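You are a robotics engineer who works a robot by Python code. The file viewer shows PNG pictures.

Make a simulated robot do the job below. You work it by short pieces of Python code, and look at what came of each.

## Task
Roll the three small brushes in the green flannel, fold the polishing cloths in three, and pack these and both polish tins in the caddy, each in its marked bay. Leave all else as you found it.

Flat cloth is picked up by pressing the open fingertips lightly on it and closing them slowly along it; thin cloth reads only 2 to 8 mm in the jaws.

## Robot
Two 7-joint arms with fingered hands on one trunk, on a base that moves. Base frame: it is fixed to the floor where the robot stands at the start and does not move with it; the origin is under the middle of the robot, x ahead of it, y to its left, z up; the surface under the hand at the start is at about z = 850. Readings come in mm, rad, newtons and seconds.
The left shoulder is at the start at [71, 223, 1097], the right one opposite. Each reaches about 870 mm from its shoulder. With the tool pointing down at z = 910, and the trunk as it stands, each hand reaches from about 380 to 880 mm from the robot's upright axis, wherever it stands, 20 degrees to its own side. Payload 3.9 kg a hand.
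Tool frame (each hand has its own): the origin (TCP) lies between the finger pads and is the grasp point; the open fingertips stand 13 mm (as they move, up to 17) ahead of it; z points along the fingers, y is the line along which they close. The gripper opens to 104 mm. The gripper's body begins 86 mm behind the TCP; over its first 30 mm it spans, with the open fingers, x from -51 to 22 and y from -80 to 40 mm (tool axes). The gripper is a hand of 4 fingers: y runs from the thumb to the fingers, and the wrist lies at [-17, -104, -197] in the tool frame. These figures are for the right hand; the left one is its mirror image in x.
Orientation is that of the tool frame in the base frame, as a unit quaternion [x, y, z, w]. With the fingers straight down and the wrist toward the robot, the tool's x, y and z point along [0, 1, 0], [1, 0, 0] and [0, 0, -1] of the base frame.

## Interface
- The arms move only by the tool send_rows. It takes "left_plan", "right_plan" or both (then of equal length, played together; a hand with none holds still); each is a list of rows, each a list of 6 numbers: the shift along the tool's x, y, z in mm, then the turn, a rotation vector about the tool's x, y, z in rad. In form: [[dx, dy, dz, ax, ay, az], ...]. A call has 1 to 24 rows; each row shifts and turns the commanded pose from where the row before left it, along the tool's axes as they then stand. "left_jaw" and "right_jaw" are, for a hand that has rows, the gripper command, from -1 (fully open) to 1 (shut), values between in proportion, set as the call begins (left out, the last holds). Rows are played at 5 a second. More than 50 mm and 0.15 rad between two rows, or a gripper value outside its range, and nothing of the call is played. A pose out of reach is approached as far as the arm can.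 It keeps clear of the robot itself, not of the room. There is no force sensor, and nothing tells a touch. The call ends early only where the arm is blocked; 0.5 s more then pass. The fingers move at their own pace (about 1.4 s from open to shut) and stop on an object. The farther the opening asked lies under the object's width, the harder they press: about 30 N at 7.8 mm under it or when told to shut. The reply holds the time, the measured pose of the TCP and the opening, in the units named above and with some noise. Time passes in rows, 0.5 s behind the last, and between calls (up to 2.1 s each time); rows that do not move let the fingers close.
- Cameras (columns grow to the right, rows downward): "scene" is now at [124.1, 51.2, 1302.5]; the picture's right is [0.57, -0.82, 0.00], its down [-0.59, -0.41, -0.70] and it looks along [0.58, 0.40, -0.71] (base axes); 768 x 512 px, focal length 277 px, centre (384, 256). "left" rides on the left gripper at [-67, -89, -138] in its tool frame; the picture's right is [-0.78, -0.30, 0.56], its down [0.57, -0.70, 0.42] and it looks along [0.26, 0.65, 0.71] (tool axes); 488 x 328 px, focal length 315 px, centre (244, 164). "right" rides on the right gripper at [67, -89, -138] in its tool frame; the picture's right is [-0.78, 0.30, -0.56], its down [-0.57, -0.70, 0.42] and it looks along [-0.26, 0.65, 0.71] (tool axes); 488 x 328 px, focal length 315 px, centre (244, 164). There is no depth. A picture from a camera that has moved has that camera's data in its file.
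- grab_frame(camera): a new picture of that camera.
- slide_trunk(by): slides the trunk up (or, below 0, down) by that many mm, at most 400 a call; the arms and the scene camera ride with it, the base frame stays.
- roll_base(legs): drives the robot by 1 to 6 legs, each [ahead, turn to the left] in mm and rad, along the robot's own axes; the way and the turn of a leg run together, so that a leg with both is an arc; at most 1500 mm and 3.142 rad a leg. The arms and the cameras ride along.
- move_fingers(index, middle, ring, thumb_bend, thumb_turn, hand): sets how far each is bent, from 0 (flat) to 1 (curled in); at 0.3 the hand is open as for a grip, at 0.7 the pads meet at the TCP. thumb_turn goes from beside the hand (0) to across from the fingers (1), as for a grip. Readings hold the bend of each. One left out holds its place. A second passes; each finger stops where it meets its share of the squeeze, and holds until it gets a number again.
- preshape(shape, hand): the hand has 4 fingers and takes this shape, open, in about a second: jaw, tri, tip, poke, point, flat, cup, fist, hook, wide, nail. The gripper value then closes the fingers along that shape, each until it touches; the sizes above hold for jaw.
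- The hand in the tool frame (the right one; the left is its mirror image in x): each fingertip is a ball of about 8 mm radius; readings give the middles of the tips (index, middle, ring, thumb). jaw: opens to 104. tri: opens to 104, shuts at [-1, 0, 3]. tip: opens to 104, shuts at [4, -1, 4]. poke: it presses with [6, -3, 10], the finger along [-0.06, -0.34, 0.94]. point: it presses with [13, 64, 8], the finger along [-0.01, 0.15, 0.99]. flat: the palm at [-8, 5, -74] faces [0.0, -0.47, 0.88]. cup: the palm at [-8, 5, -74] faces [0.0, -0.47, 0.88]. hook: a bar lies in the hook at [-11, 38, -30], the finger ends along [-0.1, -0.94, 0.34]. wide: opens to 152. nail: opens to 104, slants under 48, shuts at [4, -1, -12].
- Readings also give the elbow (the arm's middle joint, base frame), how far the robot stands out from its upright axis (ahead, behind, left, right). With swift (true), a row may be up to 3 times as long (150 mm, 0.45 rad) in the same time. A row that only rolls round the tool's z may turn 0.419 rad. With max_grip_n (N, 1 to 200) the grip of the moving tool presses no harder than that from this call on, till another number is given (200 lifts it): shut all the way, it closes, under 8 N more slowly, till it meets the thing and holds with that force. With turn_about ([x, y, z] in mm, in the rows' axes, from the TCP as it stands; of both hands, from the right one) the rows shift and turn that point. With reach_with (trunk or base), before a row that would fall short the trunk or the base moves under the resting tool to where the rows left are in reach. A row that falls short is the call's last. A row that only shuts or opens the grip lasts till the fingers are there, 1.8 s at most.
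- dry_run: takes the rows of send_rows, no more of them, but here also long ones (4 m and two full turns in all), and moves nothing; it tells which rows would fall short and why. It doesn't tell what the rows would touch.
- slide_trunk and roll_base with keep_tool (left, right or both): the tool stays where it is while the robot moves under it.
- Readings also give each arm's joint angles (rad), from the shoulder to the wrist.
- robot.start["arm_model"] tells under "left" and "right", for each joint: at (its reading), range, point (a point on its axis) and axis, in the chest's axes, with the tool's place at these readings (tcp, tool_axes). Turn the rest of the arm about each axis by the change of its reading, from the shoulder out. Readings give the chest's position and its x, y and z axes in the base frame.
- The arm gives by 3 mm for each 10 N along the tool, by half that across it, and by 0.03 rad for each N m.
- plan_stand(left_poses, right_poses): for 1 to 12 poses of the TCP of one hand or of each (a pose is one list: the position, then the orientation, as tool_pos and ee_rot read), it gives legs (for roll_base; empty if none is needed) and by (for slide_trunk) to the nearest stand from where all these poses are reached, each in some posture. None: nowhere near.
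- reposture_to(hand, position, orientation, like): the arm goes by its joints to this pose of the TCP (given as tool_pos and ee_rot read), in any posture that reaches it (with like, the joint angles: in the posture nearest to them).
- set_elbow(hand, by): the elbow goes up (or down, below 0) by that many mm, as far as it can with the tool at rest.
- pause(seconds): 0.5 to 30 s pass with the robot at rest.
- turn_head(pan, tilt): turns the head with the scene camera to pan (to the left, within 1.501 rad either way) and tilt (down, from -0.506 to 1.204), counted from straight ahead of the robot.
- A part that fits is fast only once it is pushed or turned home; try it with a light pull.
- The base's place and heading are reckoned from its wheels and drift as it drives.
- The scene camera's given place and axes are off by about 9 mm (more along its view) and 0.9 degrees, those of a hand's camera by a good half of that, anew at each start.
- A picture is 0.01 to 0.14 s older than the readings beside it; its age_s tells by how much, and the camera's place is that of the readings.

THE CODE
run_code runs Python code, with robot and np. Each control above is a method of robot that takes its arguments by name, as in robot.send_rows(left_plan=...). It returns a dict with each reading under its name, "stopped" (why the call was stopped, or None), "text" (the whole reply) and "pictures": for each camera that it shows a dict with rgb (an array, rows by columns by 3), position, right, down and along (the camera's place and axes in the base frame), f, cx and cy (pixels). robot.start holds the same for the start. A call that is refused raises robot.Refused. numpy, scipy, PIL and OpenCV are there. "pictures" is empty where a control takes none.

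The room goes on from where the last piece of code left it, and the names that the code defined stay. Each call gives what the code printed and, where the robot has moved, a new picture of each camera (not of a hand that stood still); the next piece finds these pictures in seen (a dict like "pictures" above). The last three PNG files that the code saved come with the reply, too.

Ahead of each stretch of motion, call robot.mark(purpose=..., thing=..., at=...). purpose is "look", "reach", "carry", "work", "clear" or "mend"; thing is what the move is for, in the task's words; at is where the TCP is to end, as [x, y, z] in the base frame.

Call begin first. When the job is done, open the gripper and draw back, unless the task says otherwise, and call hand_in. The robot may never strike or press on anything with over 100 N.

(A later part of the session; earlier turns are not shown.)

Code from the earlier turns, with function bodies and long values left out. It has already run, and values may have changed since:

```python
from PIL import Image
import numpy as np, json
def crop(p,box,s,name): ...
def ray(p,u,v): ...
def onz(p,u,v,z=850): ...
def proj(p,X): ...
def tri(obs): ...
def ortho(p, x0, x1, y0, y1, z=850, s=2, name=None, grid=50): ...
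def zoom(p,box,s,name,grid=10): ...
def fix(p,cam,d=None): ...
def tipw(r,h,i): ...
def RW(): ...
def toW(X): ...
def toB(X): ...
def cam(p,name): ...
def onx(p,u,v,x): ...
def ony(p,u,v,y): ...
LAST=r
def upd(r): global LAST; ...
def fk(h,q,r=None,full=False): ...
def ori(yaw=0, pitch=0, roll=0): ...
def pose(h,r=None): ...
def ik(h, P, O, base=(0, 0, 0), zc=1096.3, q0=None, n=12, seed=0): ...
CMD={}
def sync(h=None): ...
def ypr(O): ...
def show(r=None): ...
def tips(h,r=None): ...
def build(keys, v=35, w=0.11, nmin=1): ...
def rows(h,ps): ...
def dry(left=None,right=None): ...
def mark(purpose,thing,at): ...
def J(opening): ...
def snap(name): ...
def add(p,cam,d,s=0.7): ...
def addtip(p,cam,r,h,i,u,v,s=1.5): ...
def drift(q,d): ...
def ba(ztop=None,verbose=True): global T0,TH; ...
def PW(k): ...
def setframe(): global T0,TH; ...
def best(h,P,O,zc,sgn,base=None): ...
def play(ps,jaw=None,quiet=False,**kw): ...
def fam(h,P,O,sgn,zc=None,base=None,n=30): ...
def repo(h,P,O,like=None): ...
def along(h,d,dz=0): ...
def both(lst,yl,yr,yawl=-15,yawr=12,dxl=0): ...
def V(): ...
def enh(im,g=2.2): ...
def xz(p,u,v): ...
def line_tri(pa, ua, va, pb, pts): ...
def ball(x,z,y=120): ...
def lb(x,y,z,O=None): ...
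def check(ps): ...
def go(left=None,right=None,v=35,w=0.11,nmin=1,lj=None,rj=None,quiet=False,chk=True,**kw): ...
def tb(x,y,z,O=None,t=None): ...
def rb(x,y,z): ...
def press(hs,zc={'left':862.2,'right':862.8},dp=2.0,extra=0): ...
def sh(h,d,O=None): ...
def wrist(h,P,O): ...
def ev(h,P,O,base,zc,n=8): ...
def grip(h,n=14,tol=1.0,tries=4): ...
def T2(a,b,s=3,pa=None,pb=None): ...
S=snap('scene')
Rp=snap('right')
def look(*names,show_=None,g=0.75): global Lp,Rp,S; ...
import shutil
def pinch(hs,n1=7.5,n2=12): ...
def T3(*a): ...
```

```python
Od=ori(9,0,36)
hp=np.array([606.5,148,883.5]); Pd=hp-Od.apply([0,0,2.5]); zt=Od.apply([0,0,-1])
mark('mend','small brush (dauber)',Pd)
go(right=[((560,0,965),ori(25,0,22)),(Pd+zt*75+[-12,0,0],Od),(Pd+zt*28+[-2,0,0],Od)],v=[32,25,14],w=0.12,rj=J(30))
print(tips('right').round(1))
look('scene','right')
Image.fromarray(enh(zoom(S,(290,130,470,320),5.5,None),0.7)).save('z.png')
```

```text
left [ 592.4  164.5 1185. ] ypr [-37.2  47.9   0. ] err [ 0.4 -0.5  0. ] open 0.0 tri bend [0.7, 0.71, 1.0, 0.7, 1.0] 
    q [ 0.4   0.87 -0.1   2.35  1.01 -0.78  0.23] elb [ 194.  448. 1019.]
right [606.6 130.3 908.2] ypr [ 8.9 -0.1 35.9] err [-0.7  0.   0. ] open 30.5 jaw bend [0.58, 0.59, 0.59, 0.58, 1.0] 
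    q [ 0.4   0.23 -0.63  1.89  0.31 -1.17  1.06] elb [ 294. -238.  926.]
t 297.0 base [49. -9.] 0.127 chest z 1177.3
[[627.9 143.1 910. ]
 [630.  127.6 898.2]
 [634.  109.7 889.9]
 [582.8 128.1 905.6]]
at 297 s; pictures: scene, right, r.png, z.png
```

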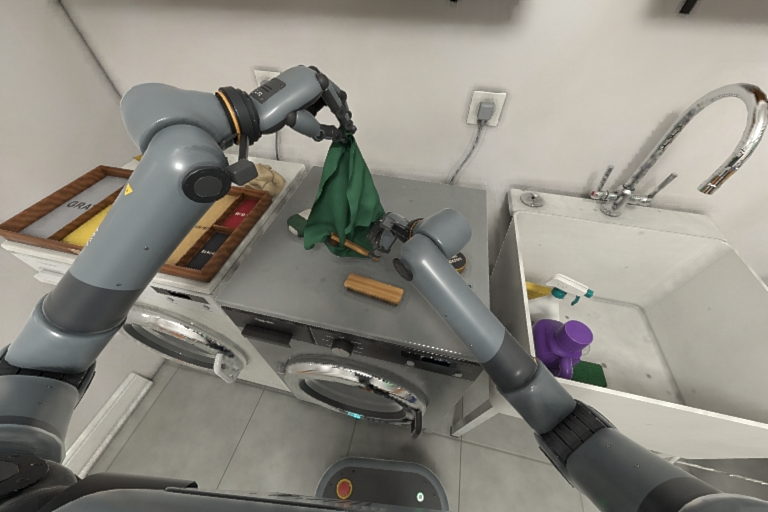

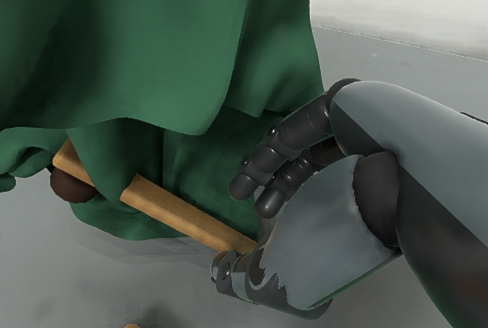

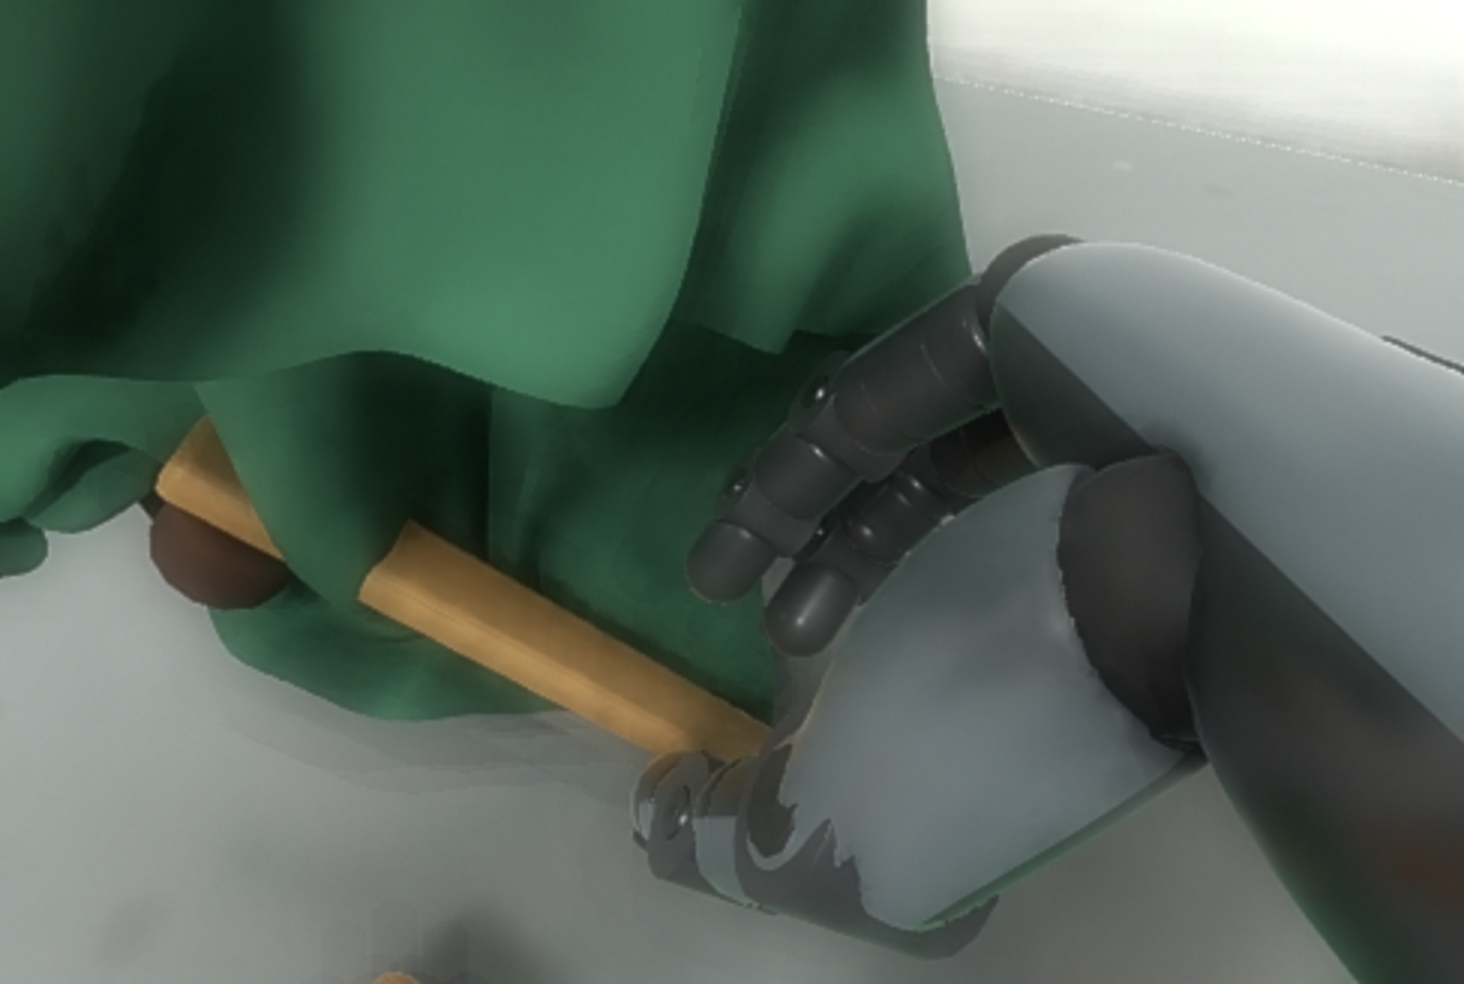

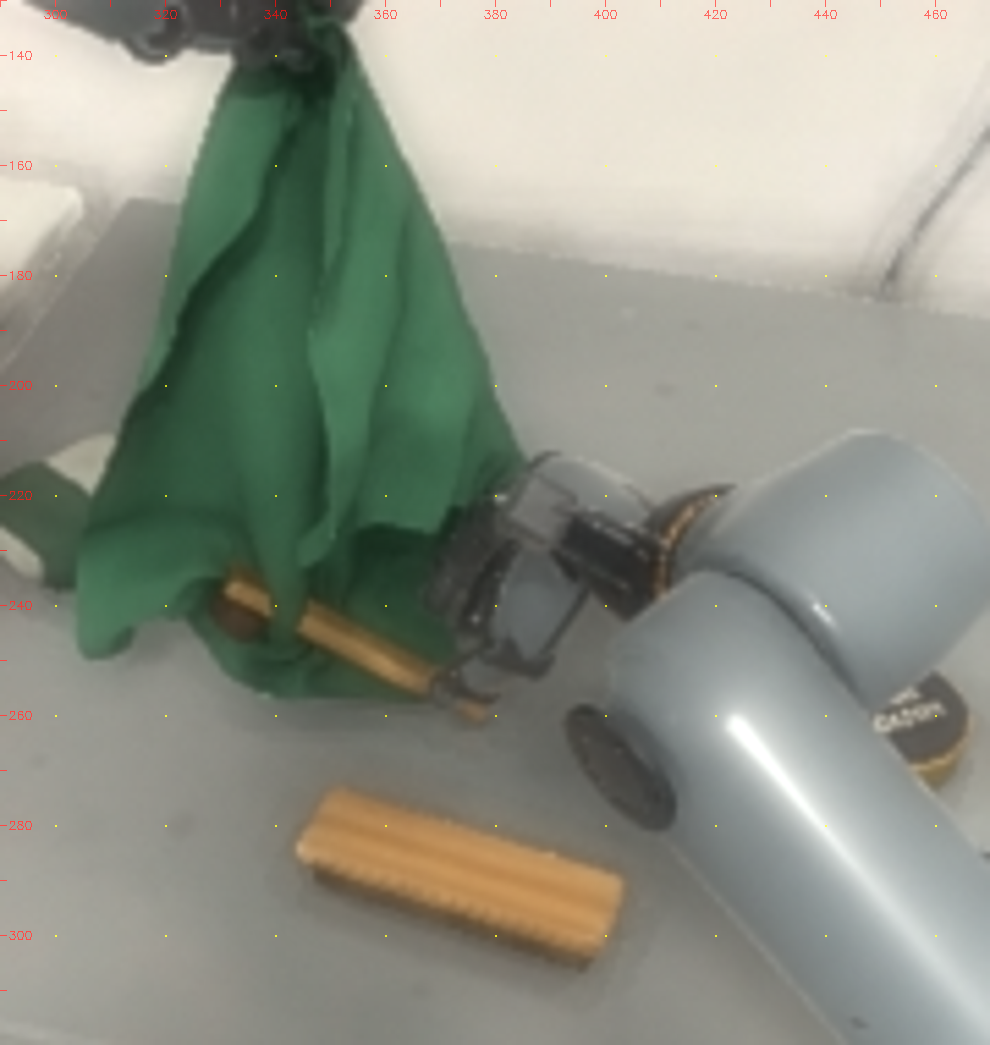

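```python
look('scene','right')
a=T3((S,344.5,243),(Rp,362/3,590/3)); b=T3((S,346.5,239),(Rp,412/3,521/3)); c=T3((S,330.5,237),(Rp,158/3,485/3))
print(line_tri(Rp,650/3,755/3,S,[(344,245.5),(376,261.5)]),line_tri(Rp,765/3,730/3,S,[(346.5,239),(378,256)]), line_tri(Rp,600/3,690/3,S,[(345,242),(378,259)]))
```

```text
[584.3 189.8 932.2] [[-0.1, -0.2], [0.3, 0.9]]
[598.  189.8 933.3] [[-0.3, -0.8], [0.7, 3.5]]
[577.6 217.5 951.6] [[-0.1, -0.2], [0.1, 0.9]]
(array([601.8, 149. , 878.1]), np.float64(0.0)) (array([622.8, 132.1, 867.2]), np.float64(0.0)) (array([601.9, 158.8, 896.8]), np.float64(0.0))
at 297 s; pictures: r.png
```

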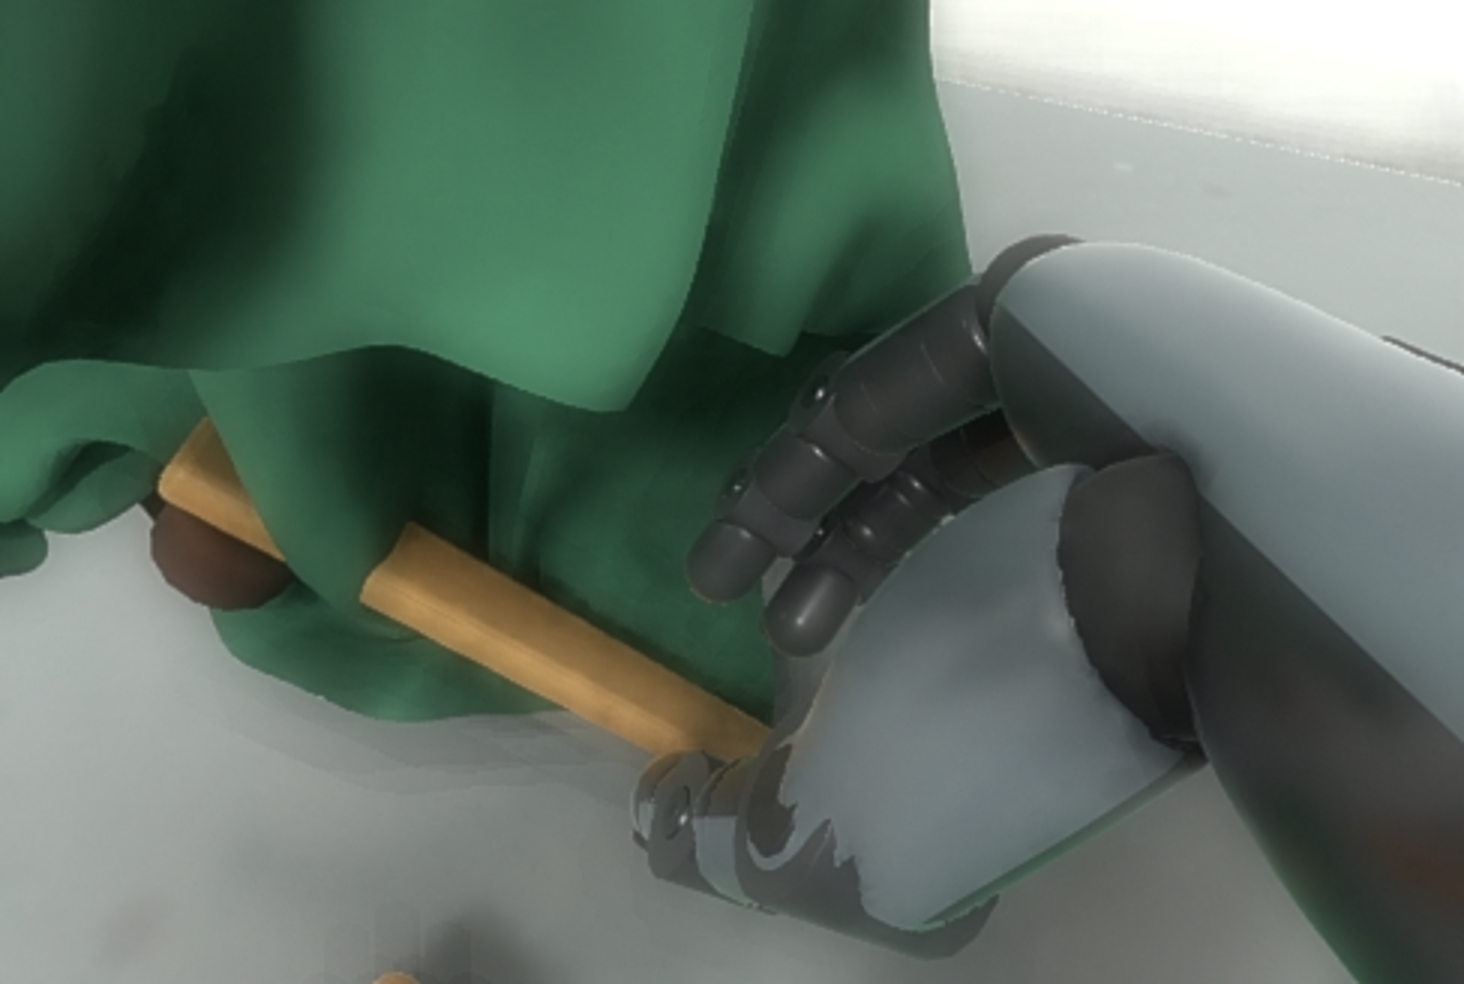

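```python
tipd=onz(S,376.5,259,860); print(tipd)
for z in (920,930,940,950):
    X=onz(Rp,183/3,465/3,z); print(z,X.round(1),np.linalg.norm(X-tipd).round(1),np.round(proj(S,X),1), np.round(proj(Rp,tipd+(X-tipd)*0.3))*3)
```

```text
[613.58809938 123.36583581 860.        ]
920 [599.  254.4 920. ] 144.9 [320.2 237.6] [612. 702.]
930 [593.9 242.9 930. ] 139.9 [323.5 236.8] [621. 705.]
940 [588.8 231.3 940. ] 136.7 [326.9 236. ] [630. 711.]
950 [583.7 219.8 950. ] 135.3 [330.5 235.2] [639. 717.]
at 297 s; pictures: none, as the robot has not moved
```

```python
Od=ori(14,0,39)
hp=np.array([604.5,153,886.3]); Pd=hp-Od.apply([0,0,4.0])
go(right=[(Pd,Od)],v=9,quiet=True)
look('right'); shutil.copy('r.png','r0.png')
go(right=[CMD['right']],rj=J(9),max_grip_n=20,quiet=True); print(LAST['right_opening'])
grip('right',22)
print(tips('right').round(1))
look('scene','right')
```

```text
14.0
open 10.5 [0.65, 0.65, 0.68, 0.64, 1.0] 300.9
open 9.9 [0.65, 0.65, 0.68, 0.64, 1.0] 301.2
[[615.6 161.9 891. ]
 [620.7 146.5 879.9]
 [621.6 129.8 871.5]
 [590.5 147.2 887.2]]
at 301 s; pictures: scene, right, r0.png, r.png
```

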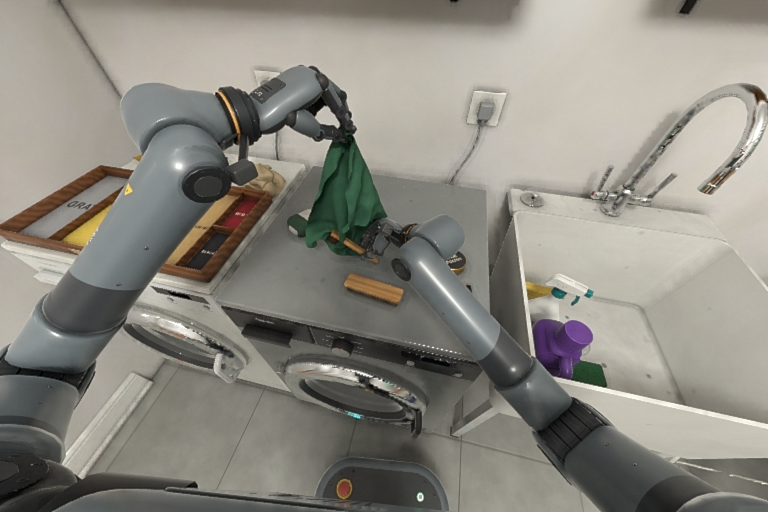

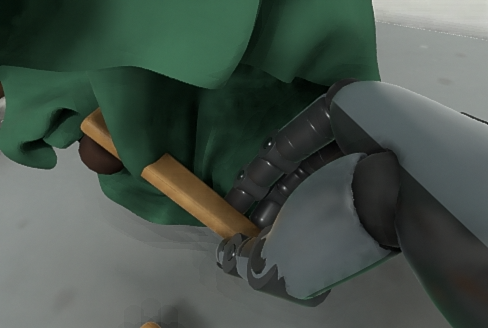

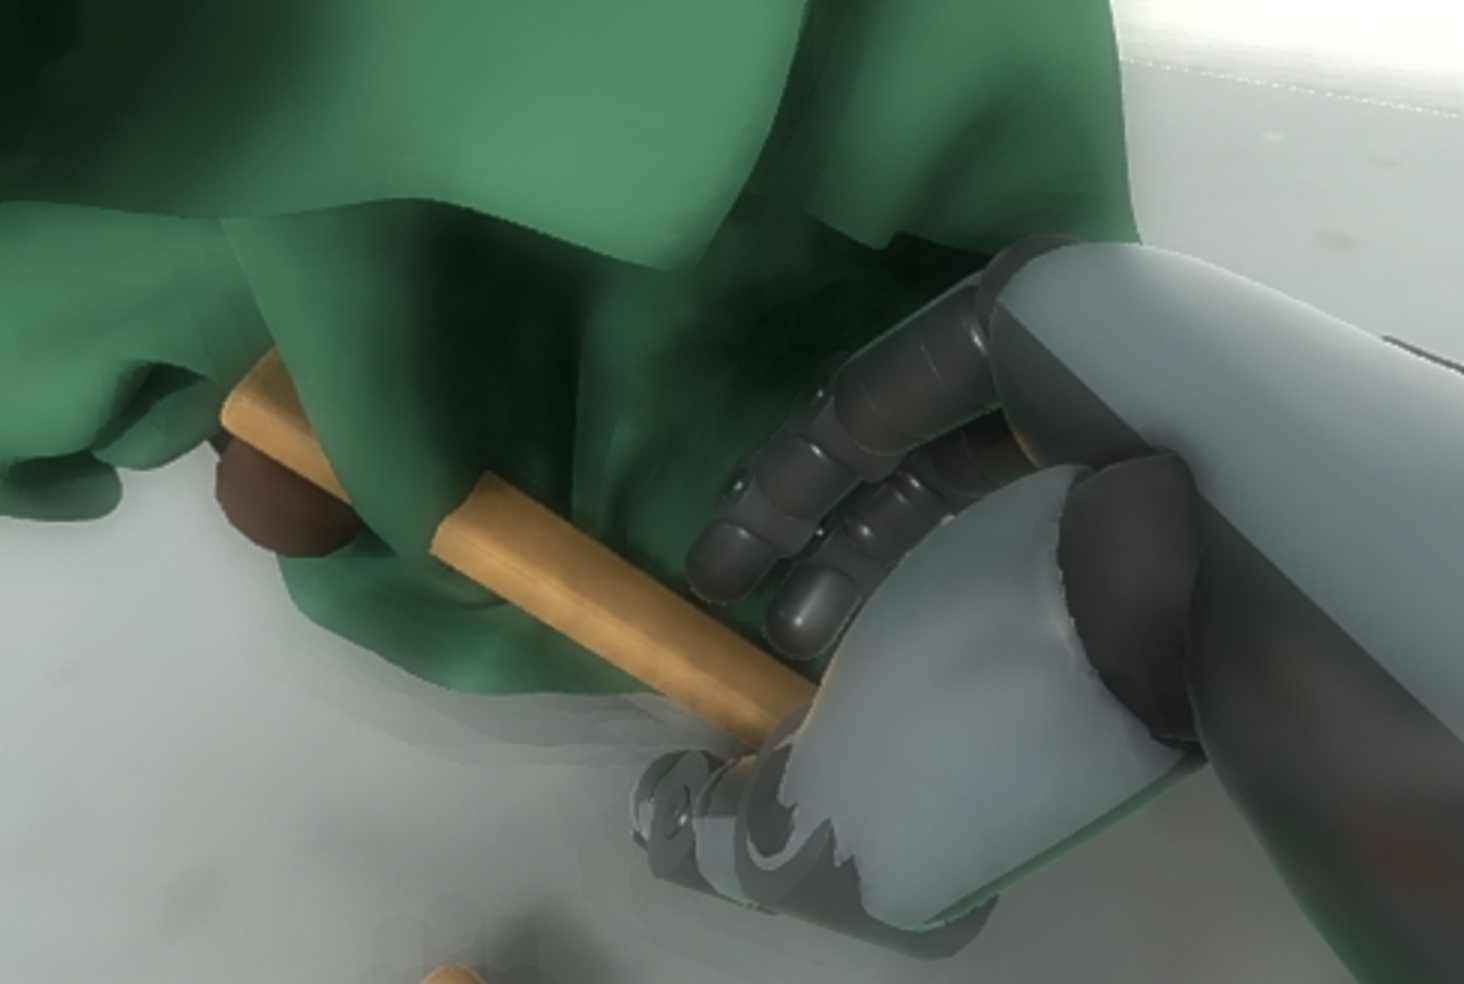

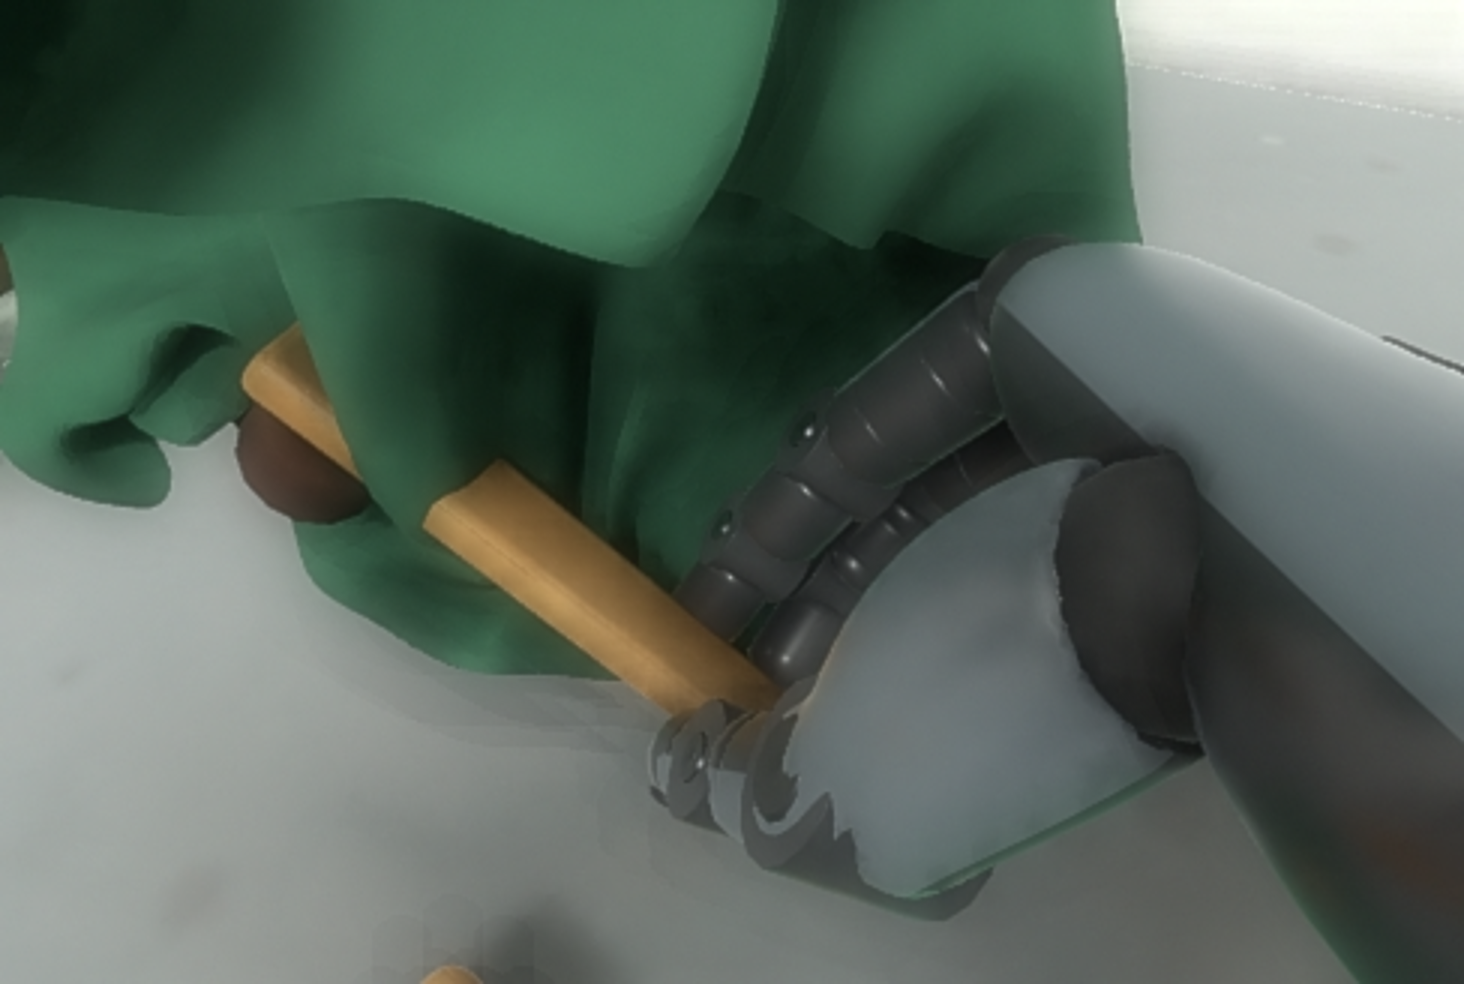

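```python
Ol=ori(-37,48)
go(left=[((590,185,1195),Ol),((588,215,1205),Ol)],right=[((610,90,915),ori(12,0,48)),((615,30,925),ori(10,0,54))],v=[14,9],max_grip_n=22)
look('scene','right')
Image.fromarray(enh(zoom(S,(260,100,470,320),4.5,None),0.7)).save('z.png')
```

```text
left [ 589.2  215.6 1204.4] ypr [-37.3  47.7  -0.1] err [ 1.2  0.6 -0.6] open 0.0 tri bend [0.7, 0.71, 1.0, 0.7, 1.0] 
    q [ 0.36  0.95  0.07  2.31  1.27 -0.79  0.09] elb [ 173.  468. 1038.]
right [614.4  29.6 926. ] ypr [ 9.7 -0.3 53.7] err [-0.6 -0.4  1. ] open 7.7 jaw bend [0.65, 0.65, 0.7, 0.65, 1.0] 
    q [ 0.19  0.41 -0.33  2.04  0.81 -0.99  0.85] elb [ 247. -310.  920.]
t 304.3 base [49. -9.] 0.127 chest z 1177.3
at 304 s; pictures: scene, right, left, r.png, z.png
```

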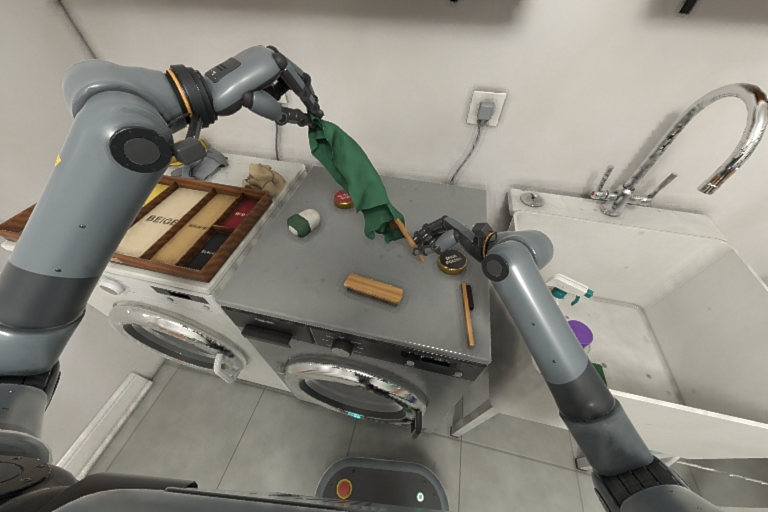

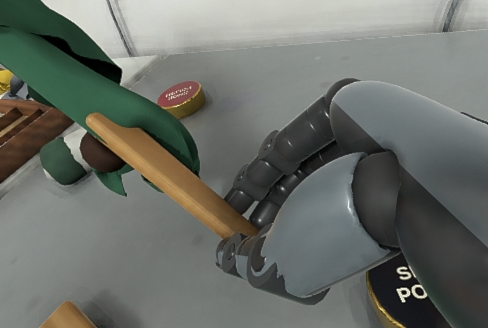

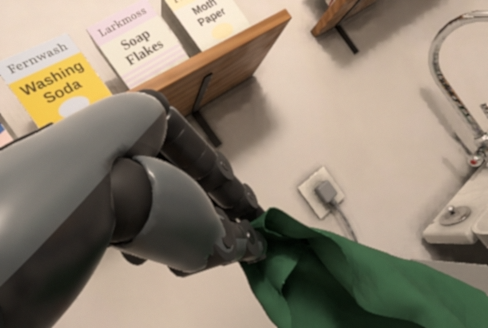

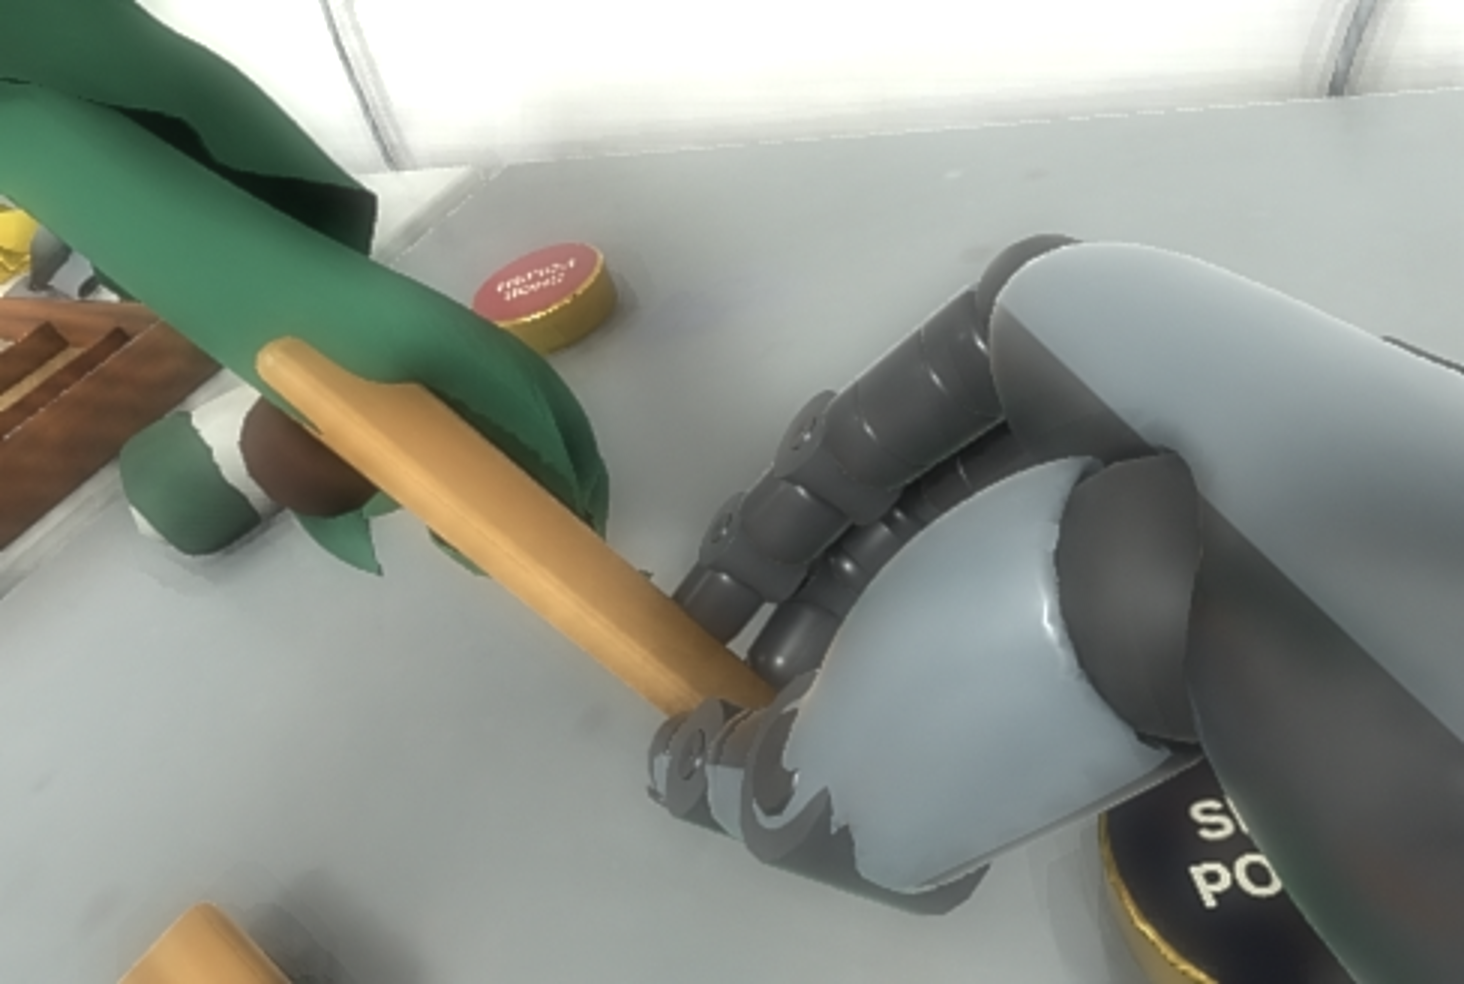

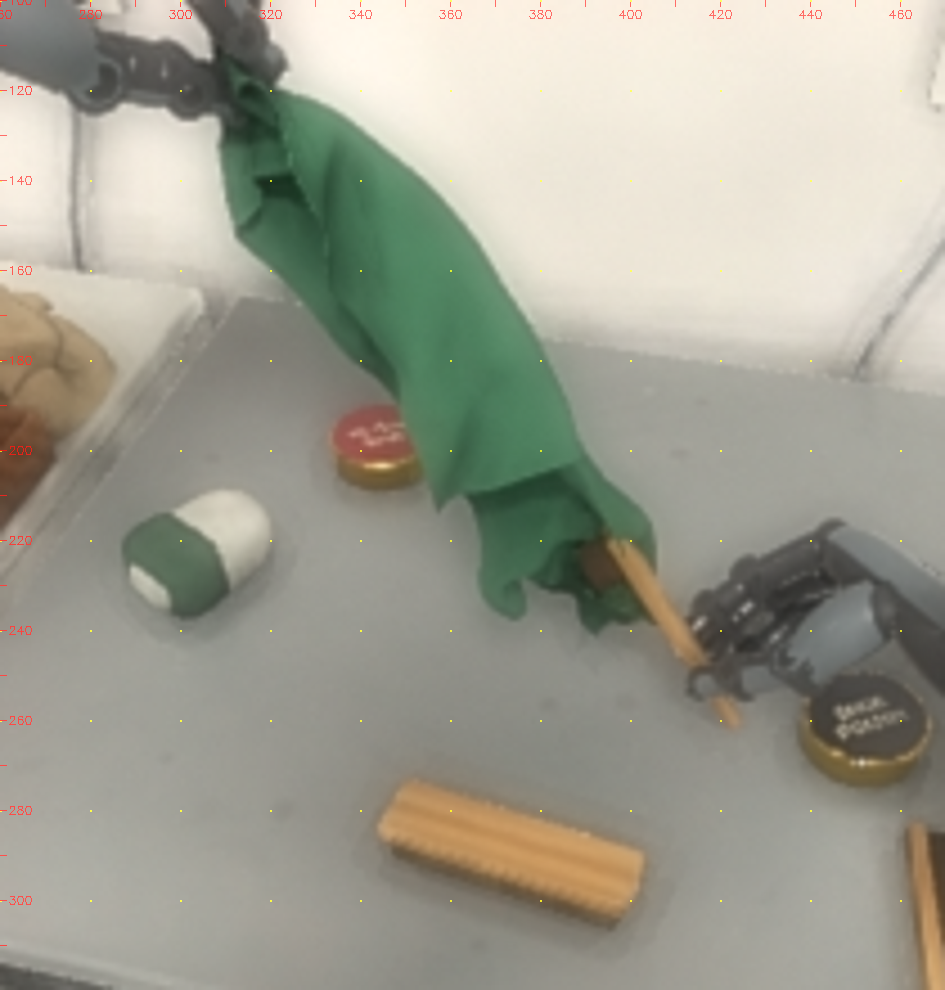

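```python
go(left=[((598,235,1225),Ol)],right=[((585,10,922),ori(8,0,50))],v=8)
look('scene','right')
Image.fromarray(enh(zoom(S,(240,80,470,320),4.2,None),0.7)).save('z.png')
```

```text
left [ 598.9  235.9 1224.5] ypr [-37.2  47.9   0. ] err [ 0.9  0.9 -0.5] open 0.0 tri bend [0.7, 0.71, 1.0, 0.7, 1.0] 
    q [ 0.41  0.98  0.11  2.23  1.37 -0.83  0.04] elb [ 184.  469. 1051.]
right [584.7  10.5 921.7] ypr [ 8.4  0.3 50.2] err [-0.3  0.5 -0.3] open 7.8 jaw bend [0.66, 0.65, 0.69, 0.65, 1.0] 
    q [ 0.08  0.44 -0.34  2.17  0.7  -1.02  0.89] elb [ 215. -325.  916.]
t 308.2 base [49. -9.] 0.127 chest z 1177.3
at 308 s; pictures: scene, right, left, r.png, z.png
```

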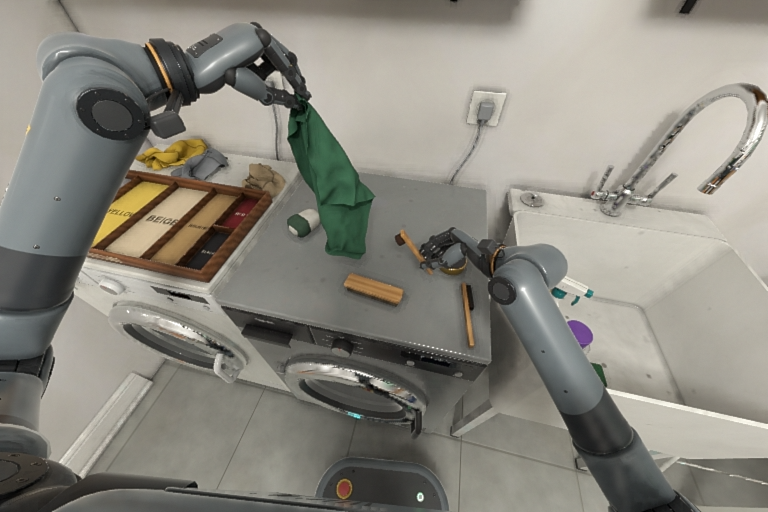

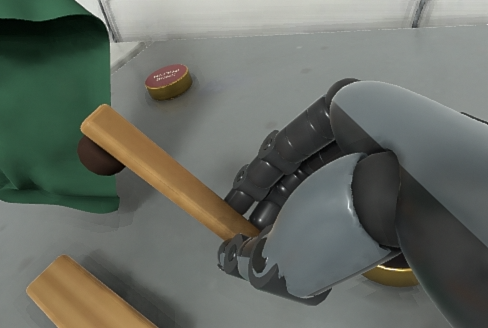

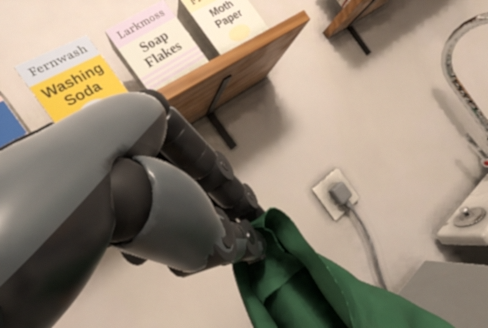

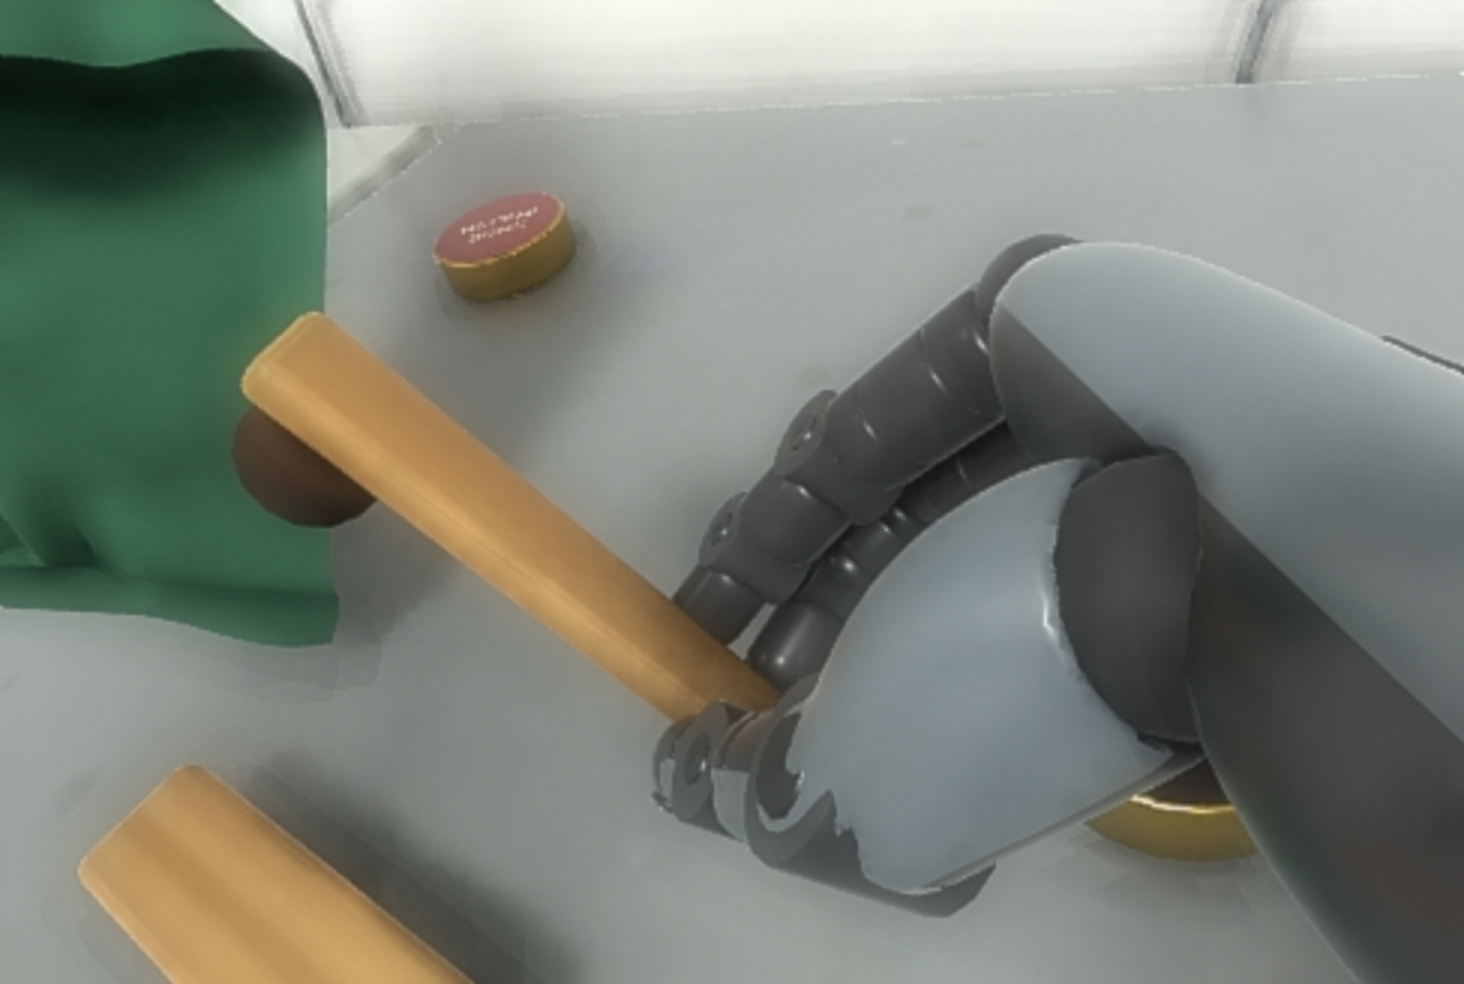

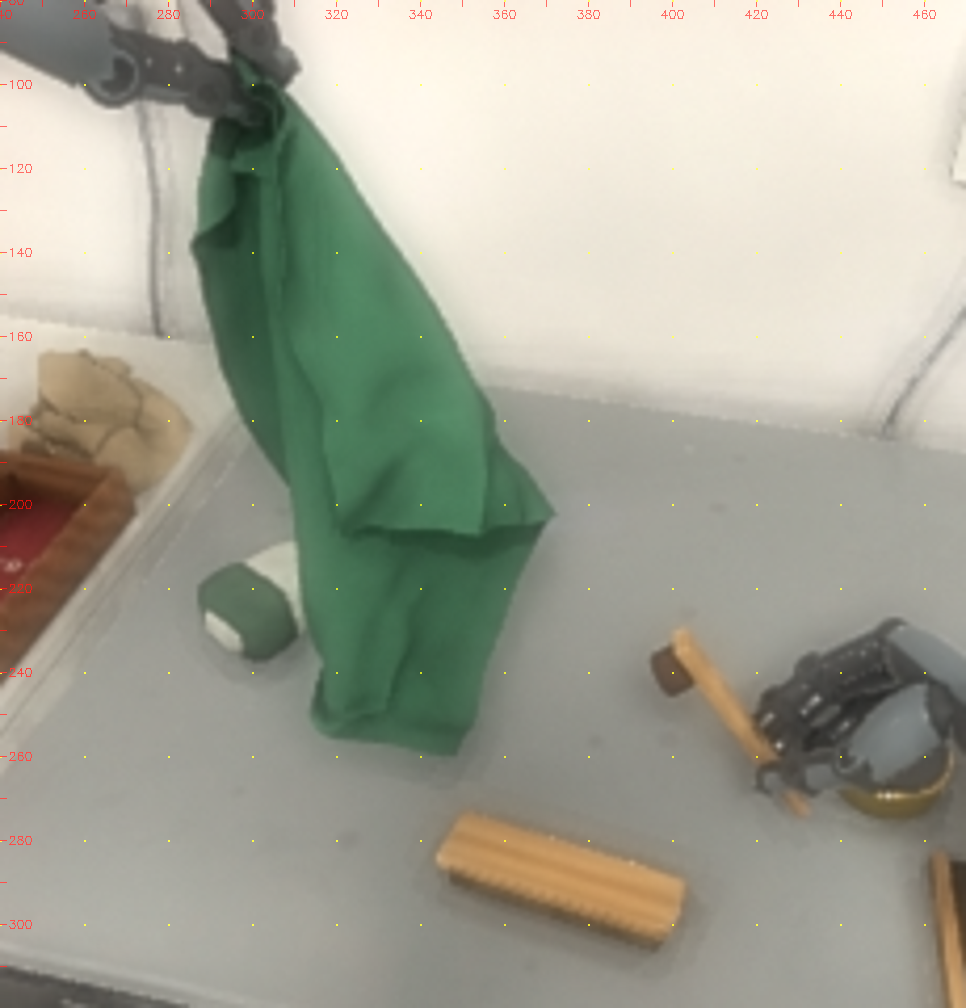

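```python
look('scene','right')
P,O=pose('right')
for a,b in [((402,230.5),(280,350)),((399.5,240),(300,460))]:
    X,e=tri([(S,*a),(Rp,b[0]/3,b[1]/3)]); print(X.round(1),np.round(e,1).tolist(),O.inv().apply(X-P).round(1))
def ontool(p,u,v,h,ax,val):
    P,O=pose(h); o=O.inv().apply(p['position']-P); d=O.inv().apply(ray(p,u,v)); return o+d*(val-o[ax])/d[ax]
for y in (-5,0,5,10): print(y,ontool(Rp,280/3,350/3,'right',1,y).round(1),ontool(Rp,715/3,675/3,'right',1,y).round(1),ontool(S,432,273,'right',1,y).round(1))
print([onz(S,u,v,878).round().tolist() for u,v in [(351,274),(403,290),(397,304),(344,285)]])
```

```text
[580.4  63.3 997.8] [[-0.2, 1.1], [0.4, -4.7]] [92.3  3.5 -8.2]
[572.7  65.6 980. ] [[-0.0, 0.4], [0.1, -1.5]] [80.8 -3.9  5.9]
-5 [[ 3.538685e+05  7.272650e+04 -7.532720e+04]
 [ 1.447000e+02 -5.000000e+00 -5.850000e+01]] [[-1.575761e+05  8.087600e+04 -7.825760e+04]
 [ 1.447000e+02 -5.000000e+00 -5.850000e+01]] [[-5.964181e+05  1.205961e+05 -8.847748e+05]
 [ 7.867000e+02 -5.000000e+00  1.468000e+02]]
0 [[ 3.76212e+05  7.73247e+04 -8.00756e+04]
 [ 1.49700e+02  0.00000e+00 -5.35000e+01]] [[-1.675315e+05  8.598890e+04 -8.319100e+04]
 [ 1.497000e+02 -0.000000e+00 -5.350000e+01]] [[-6.040668e+05  1.221467e+05 -8.961109e+05]
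 [ 7.917000e+02  0.000000e+00  1.518000e+02]]
5 [[ 3.985555e+05  8.192290e+04 -8.482400e+04]
 [ 1.547000e+02  5.000000e+00 -4.850000e+01]] [[-1.77487e+05  9.11017e+04 -8.81245e+04]
 [ 1.54700e+02  5.00000e+00 -4.85000e+01]] [[-6.117155e+05  1.236973e+05 -9.074470e+05]
 [ 7.967000e+02  5.000000e+00  1.568000e+02]]
10 [[ 4.20899e+05  8.65211e+04 -8.95724e+04]
 [ 1.59700e+02  1.00000e+01 -4.35000e+01]] [[-1.874424e+05  9.621450e+04 -9.305800e+04]
 [ 1.597000e+02  1.000000e+01 -4.350000e+01]] [[-6.193643e+05  1.252479e+05 -9.187831e+05]
 [ 8.017000e+02  1.000000e+01  1.618000e+02]]
[[542.0, 166.0, 878.0], [525.0, 44.0, 878.0], [488.0, 50.0, 878.0], [510.0, 173.0, 878.0]]
at 311 s; pictures: r.png
```

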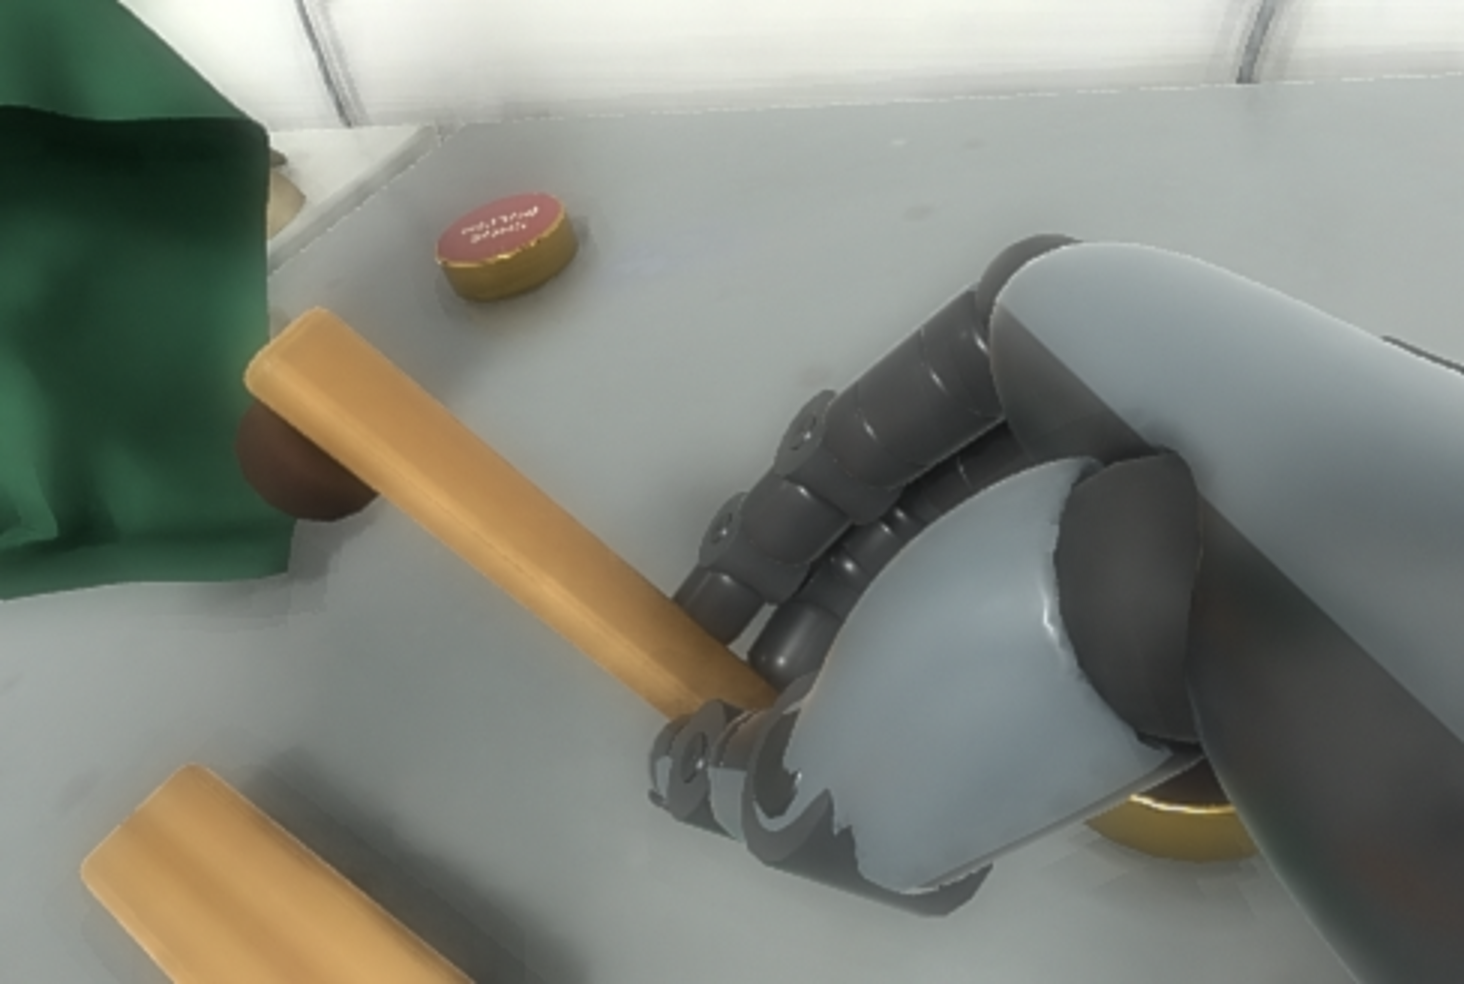

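```python
def ontool(p,u,v,h,ax,val):
    P,O=pose(h); o,d=ray(p,u,v); o=O.inv().apply(o-P); d=O.inv().apply(d); return o+d*(val-o[ax])/d[ax]
mark('mend','small brush (dauber)',(543,-40,864))
Ol=ori(-37,58)
go(left=[((600,215,1250),ori(-37,53)),((605,200,1270),Ol),((605,200,1270),Ol)],right=[((560,-20,925),ori(48,0,20)),((543,-40,882),ori(88)),((543,-40,864.5),ori(88))],v=[25,25,6],w=0.12)
go(right=[CMD['right']],rj=J(34),quiet=True)
go(right=[((543,-40,915),ori(88,0,0)),((520,-70,985),ori(60,20,25))],v=[18,30],w=0.12,rj=J(50))
look('scene','right','left')
Image.fromarray(enh(zoom(S,(240,40,500,360),3.3,None),0.7)).save('z.png')
```

```text
left [ 604.3  200.  1268.1] ypr [-37.1  58.2  -0.2] err [-0.7  0.  -1.9] open 0.0 tri bend [0.7, 0.71, 1.0, 0.7, 1.0] 
    q [ 0.48  0.89  0.03  2.26  1.18 -0.7   0.16] elb [ 205.  452. 1039.]
right [542.  -39.8 866.7] ypr [88.  -0.  -0.1] err [-1.   0.2  2.2] open 7.8 jaw bend [0.66, 0.66, 0.7, 0.65, 1.0] 
    q [ 0.42  0.8  -0.53  2.07  1.28 -1.3  -0.52] elb [ 309. -386.  999.]
t 314.7 base [49. -9.] 0.127 chest z 1177.4
left [ 604.9  199.5 1269.3] ypr [-37.1  58.2  -0.2] err [-0.1 -0.5 -0.7] open 0.0 tri bend [0.7, 0.71, 1.0, 0.7, 1.0] 
    q [ 0.49  0.89  0.04  2.26  1.18 -0.7   0.16] elb [ 209.  452. 1040.]
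right [518.2 -71.6 986.9] ypr [59.8 20.3 25. ] err [-1.8 -1.6  1.9] open 49.3 jaw bend [0.5, 0.51, 0.51, 0.5, 1.0] 
    q [ 0.07  0.8  -0.01  2.33  1.5  -1.18  0.01] elb [ 222. -419.  977.]
t 318.8 base [49. -9.] 0.127 chest z 1176.8
at 319 s; pictures: scene, right, left, r.png, l.png, z.png
```

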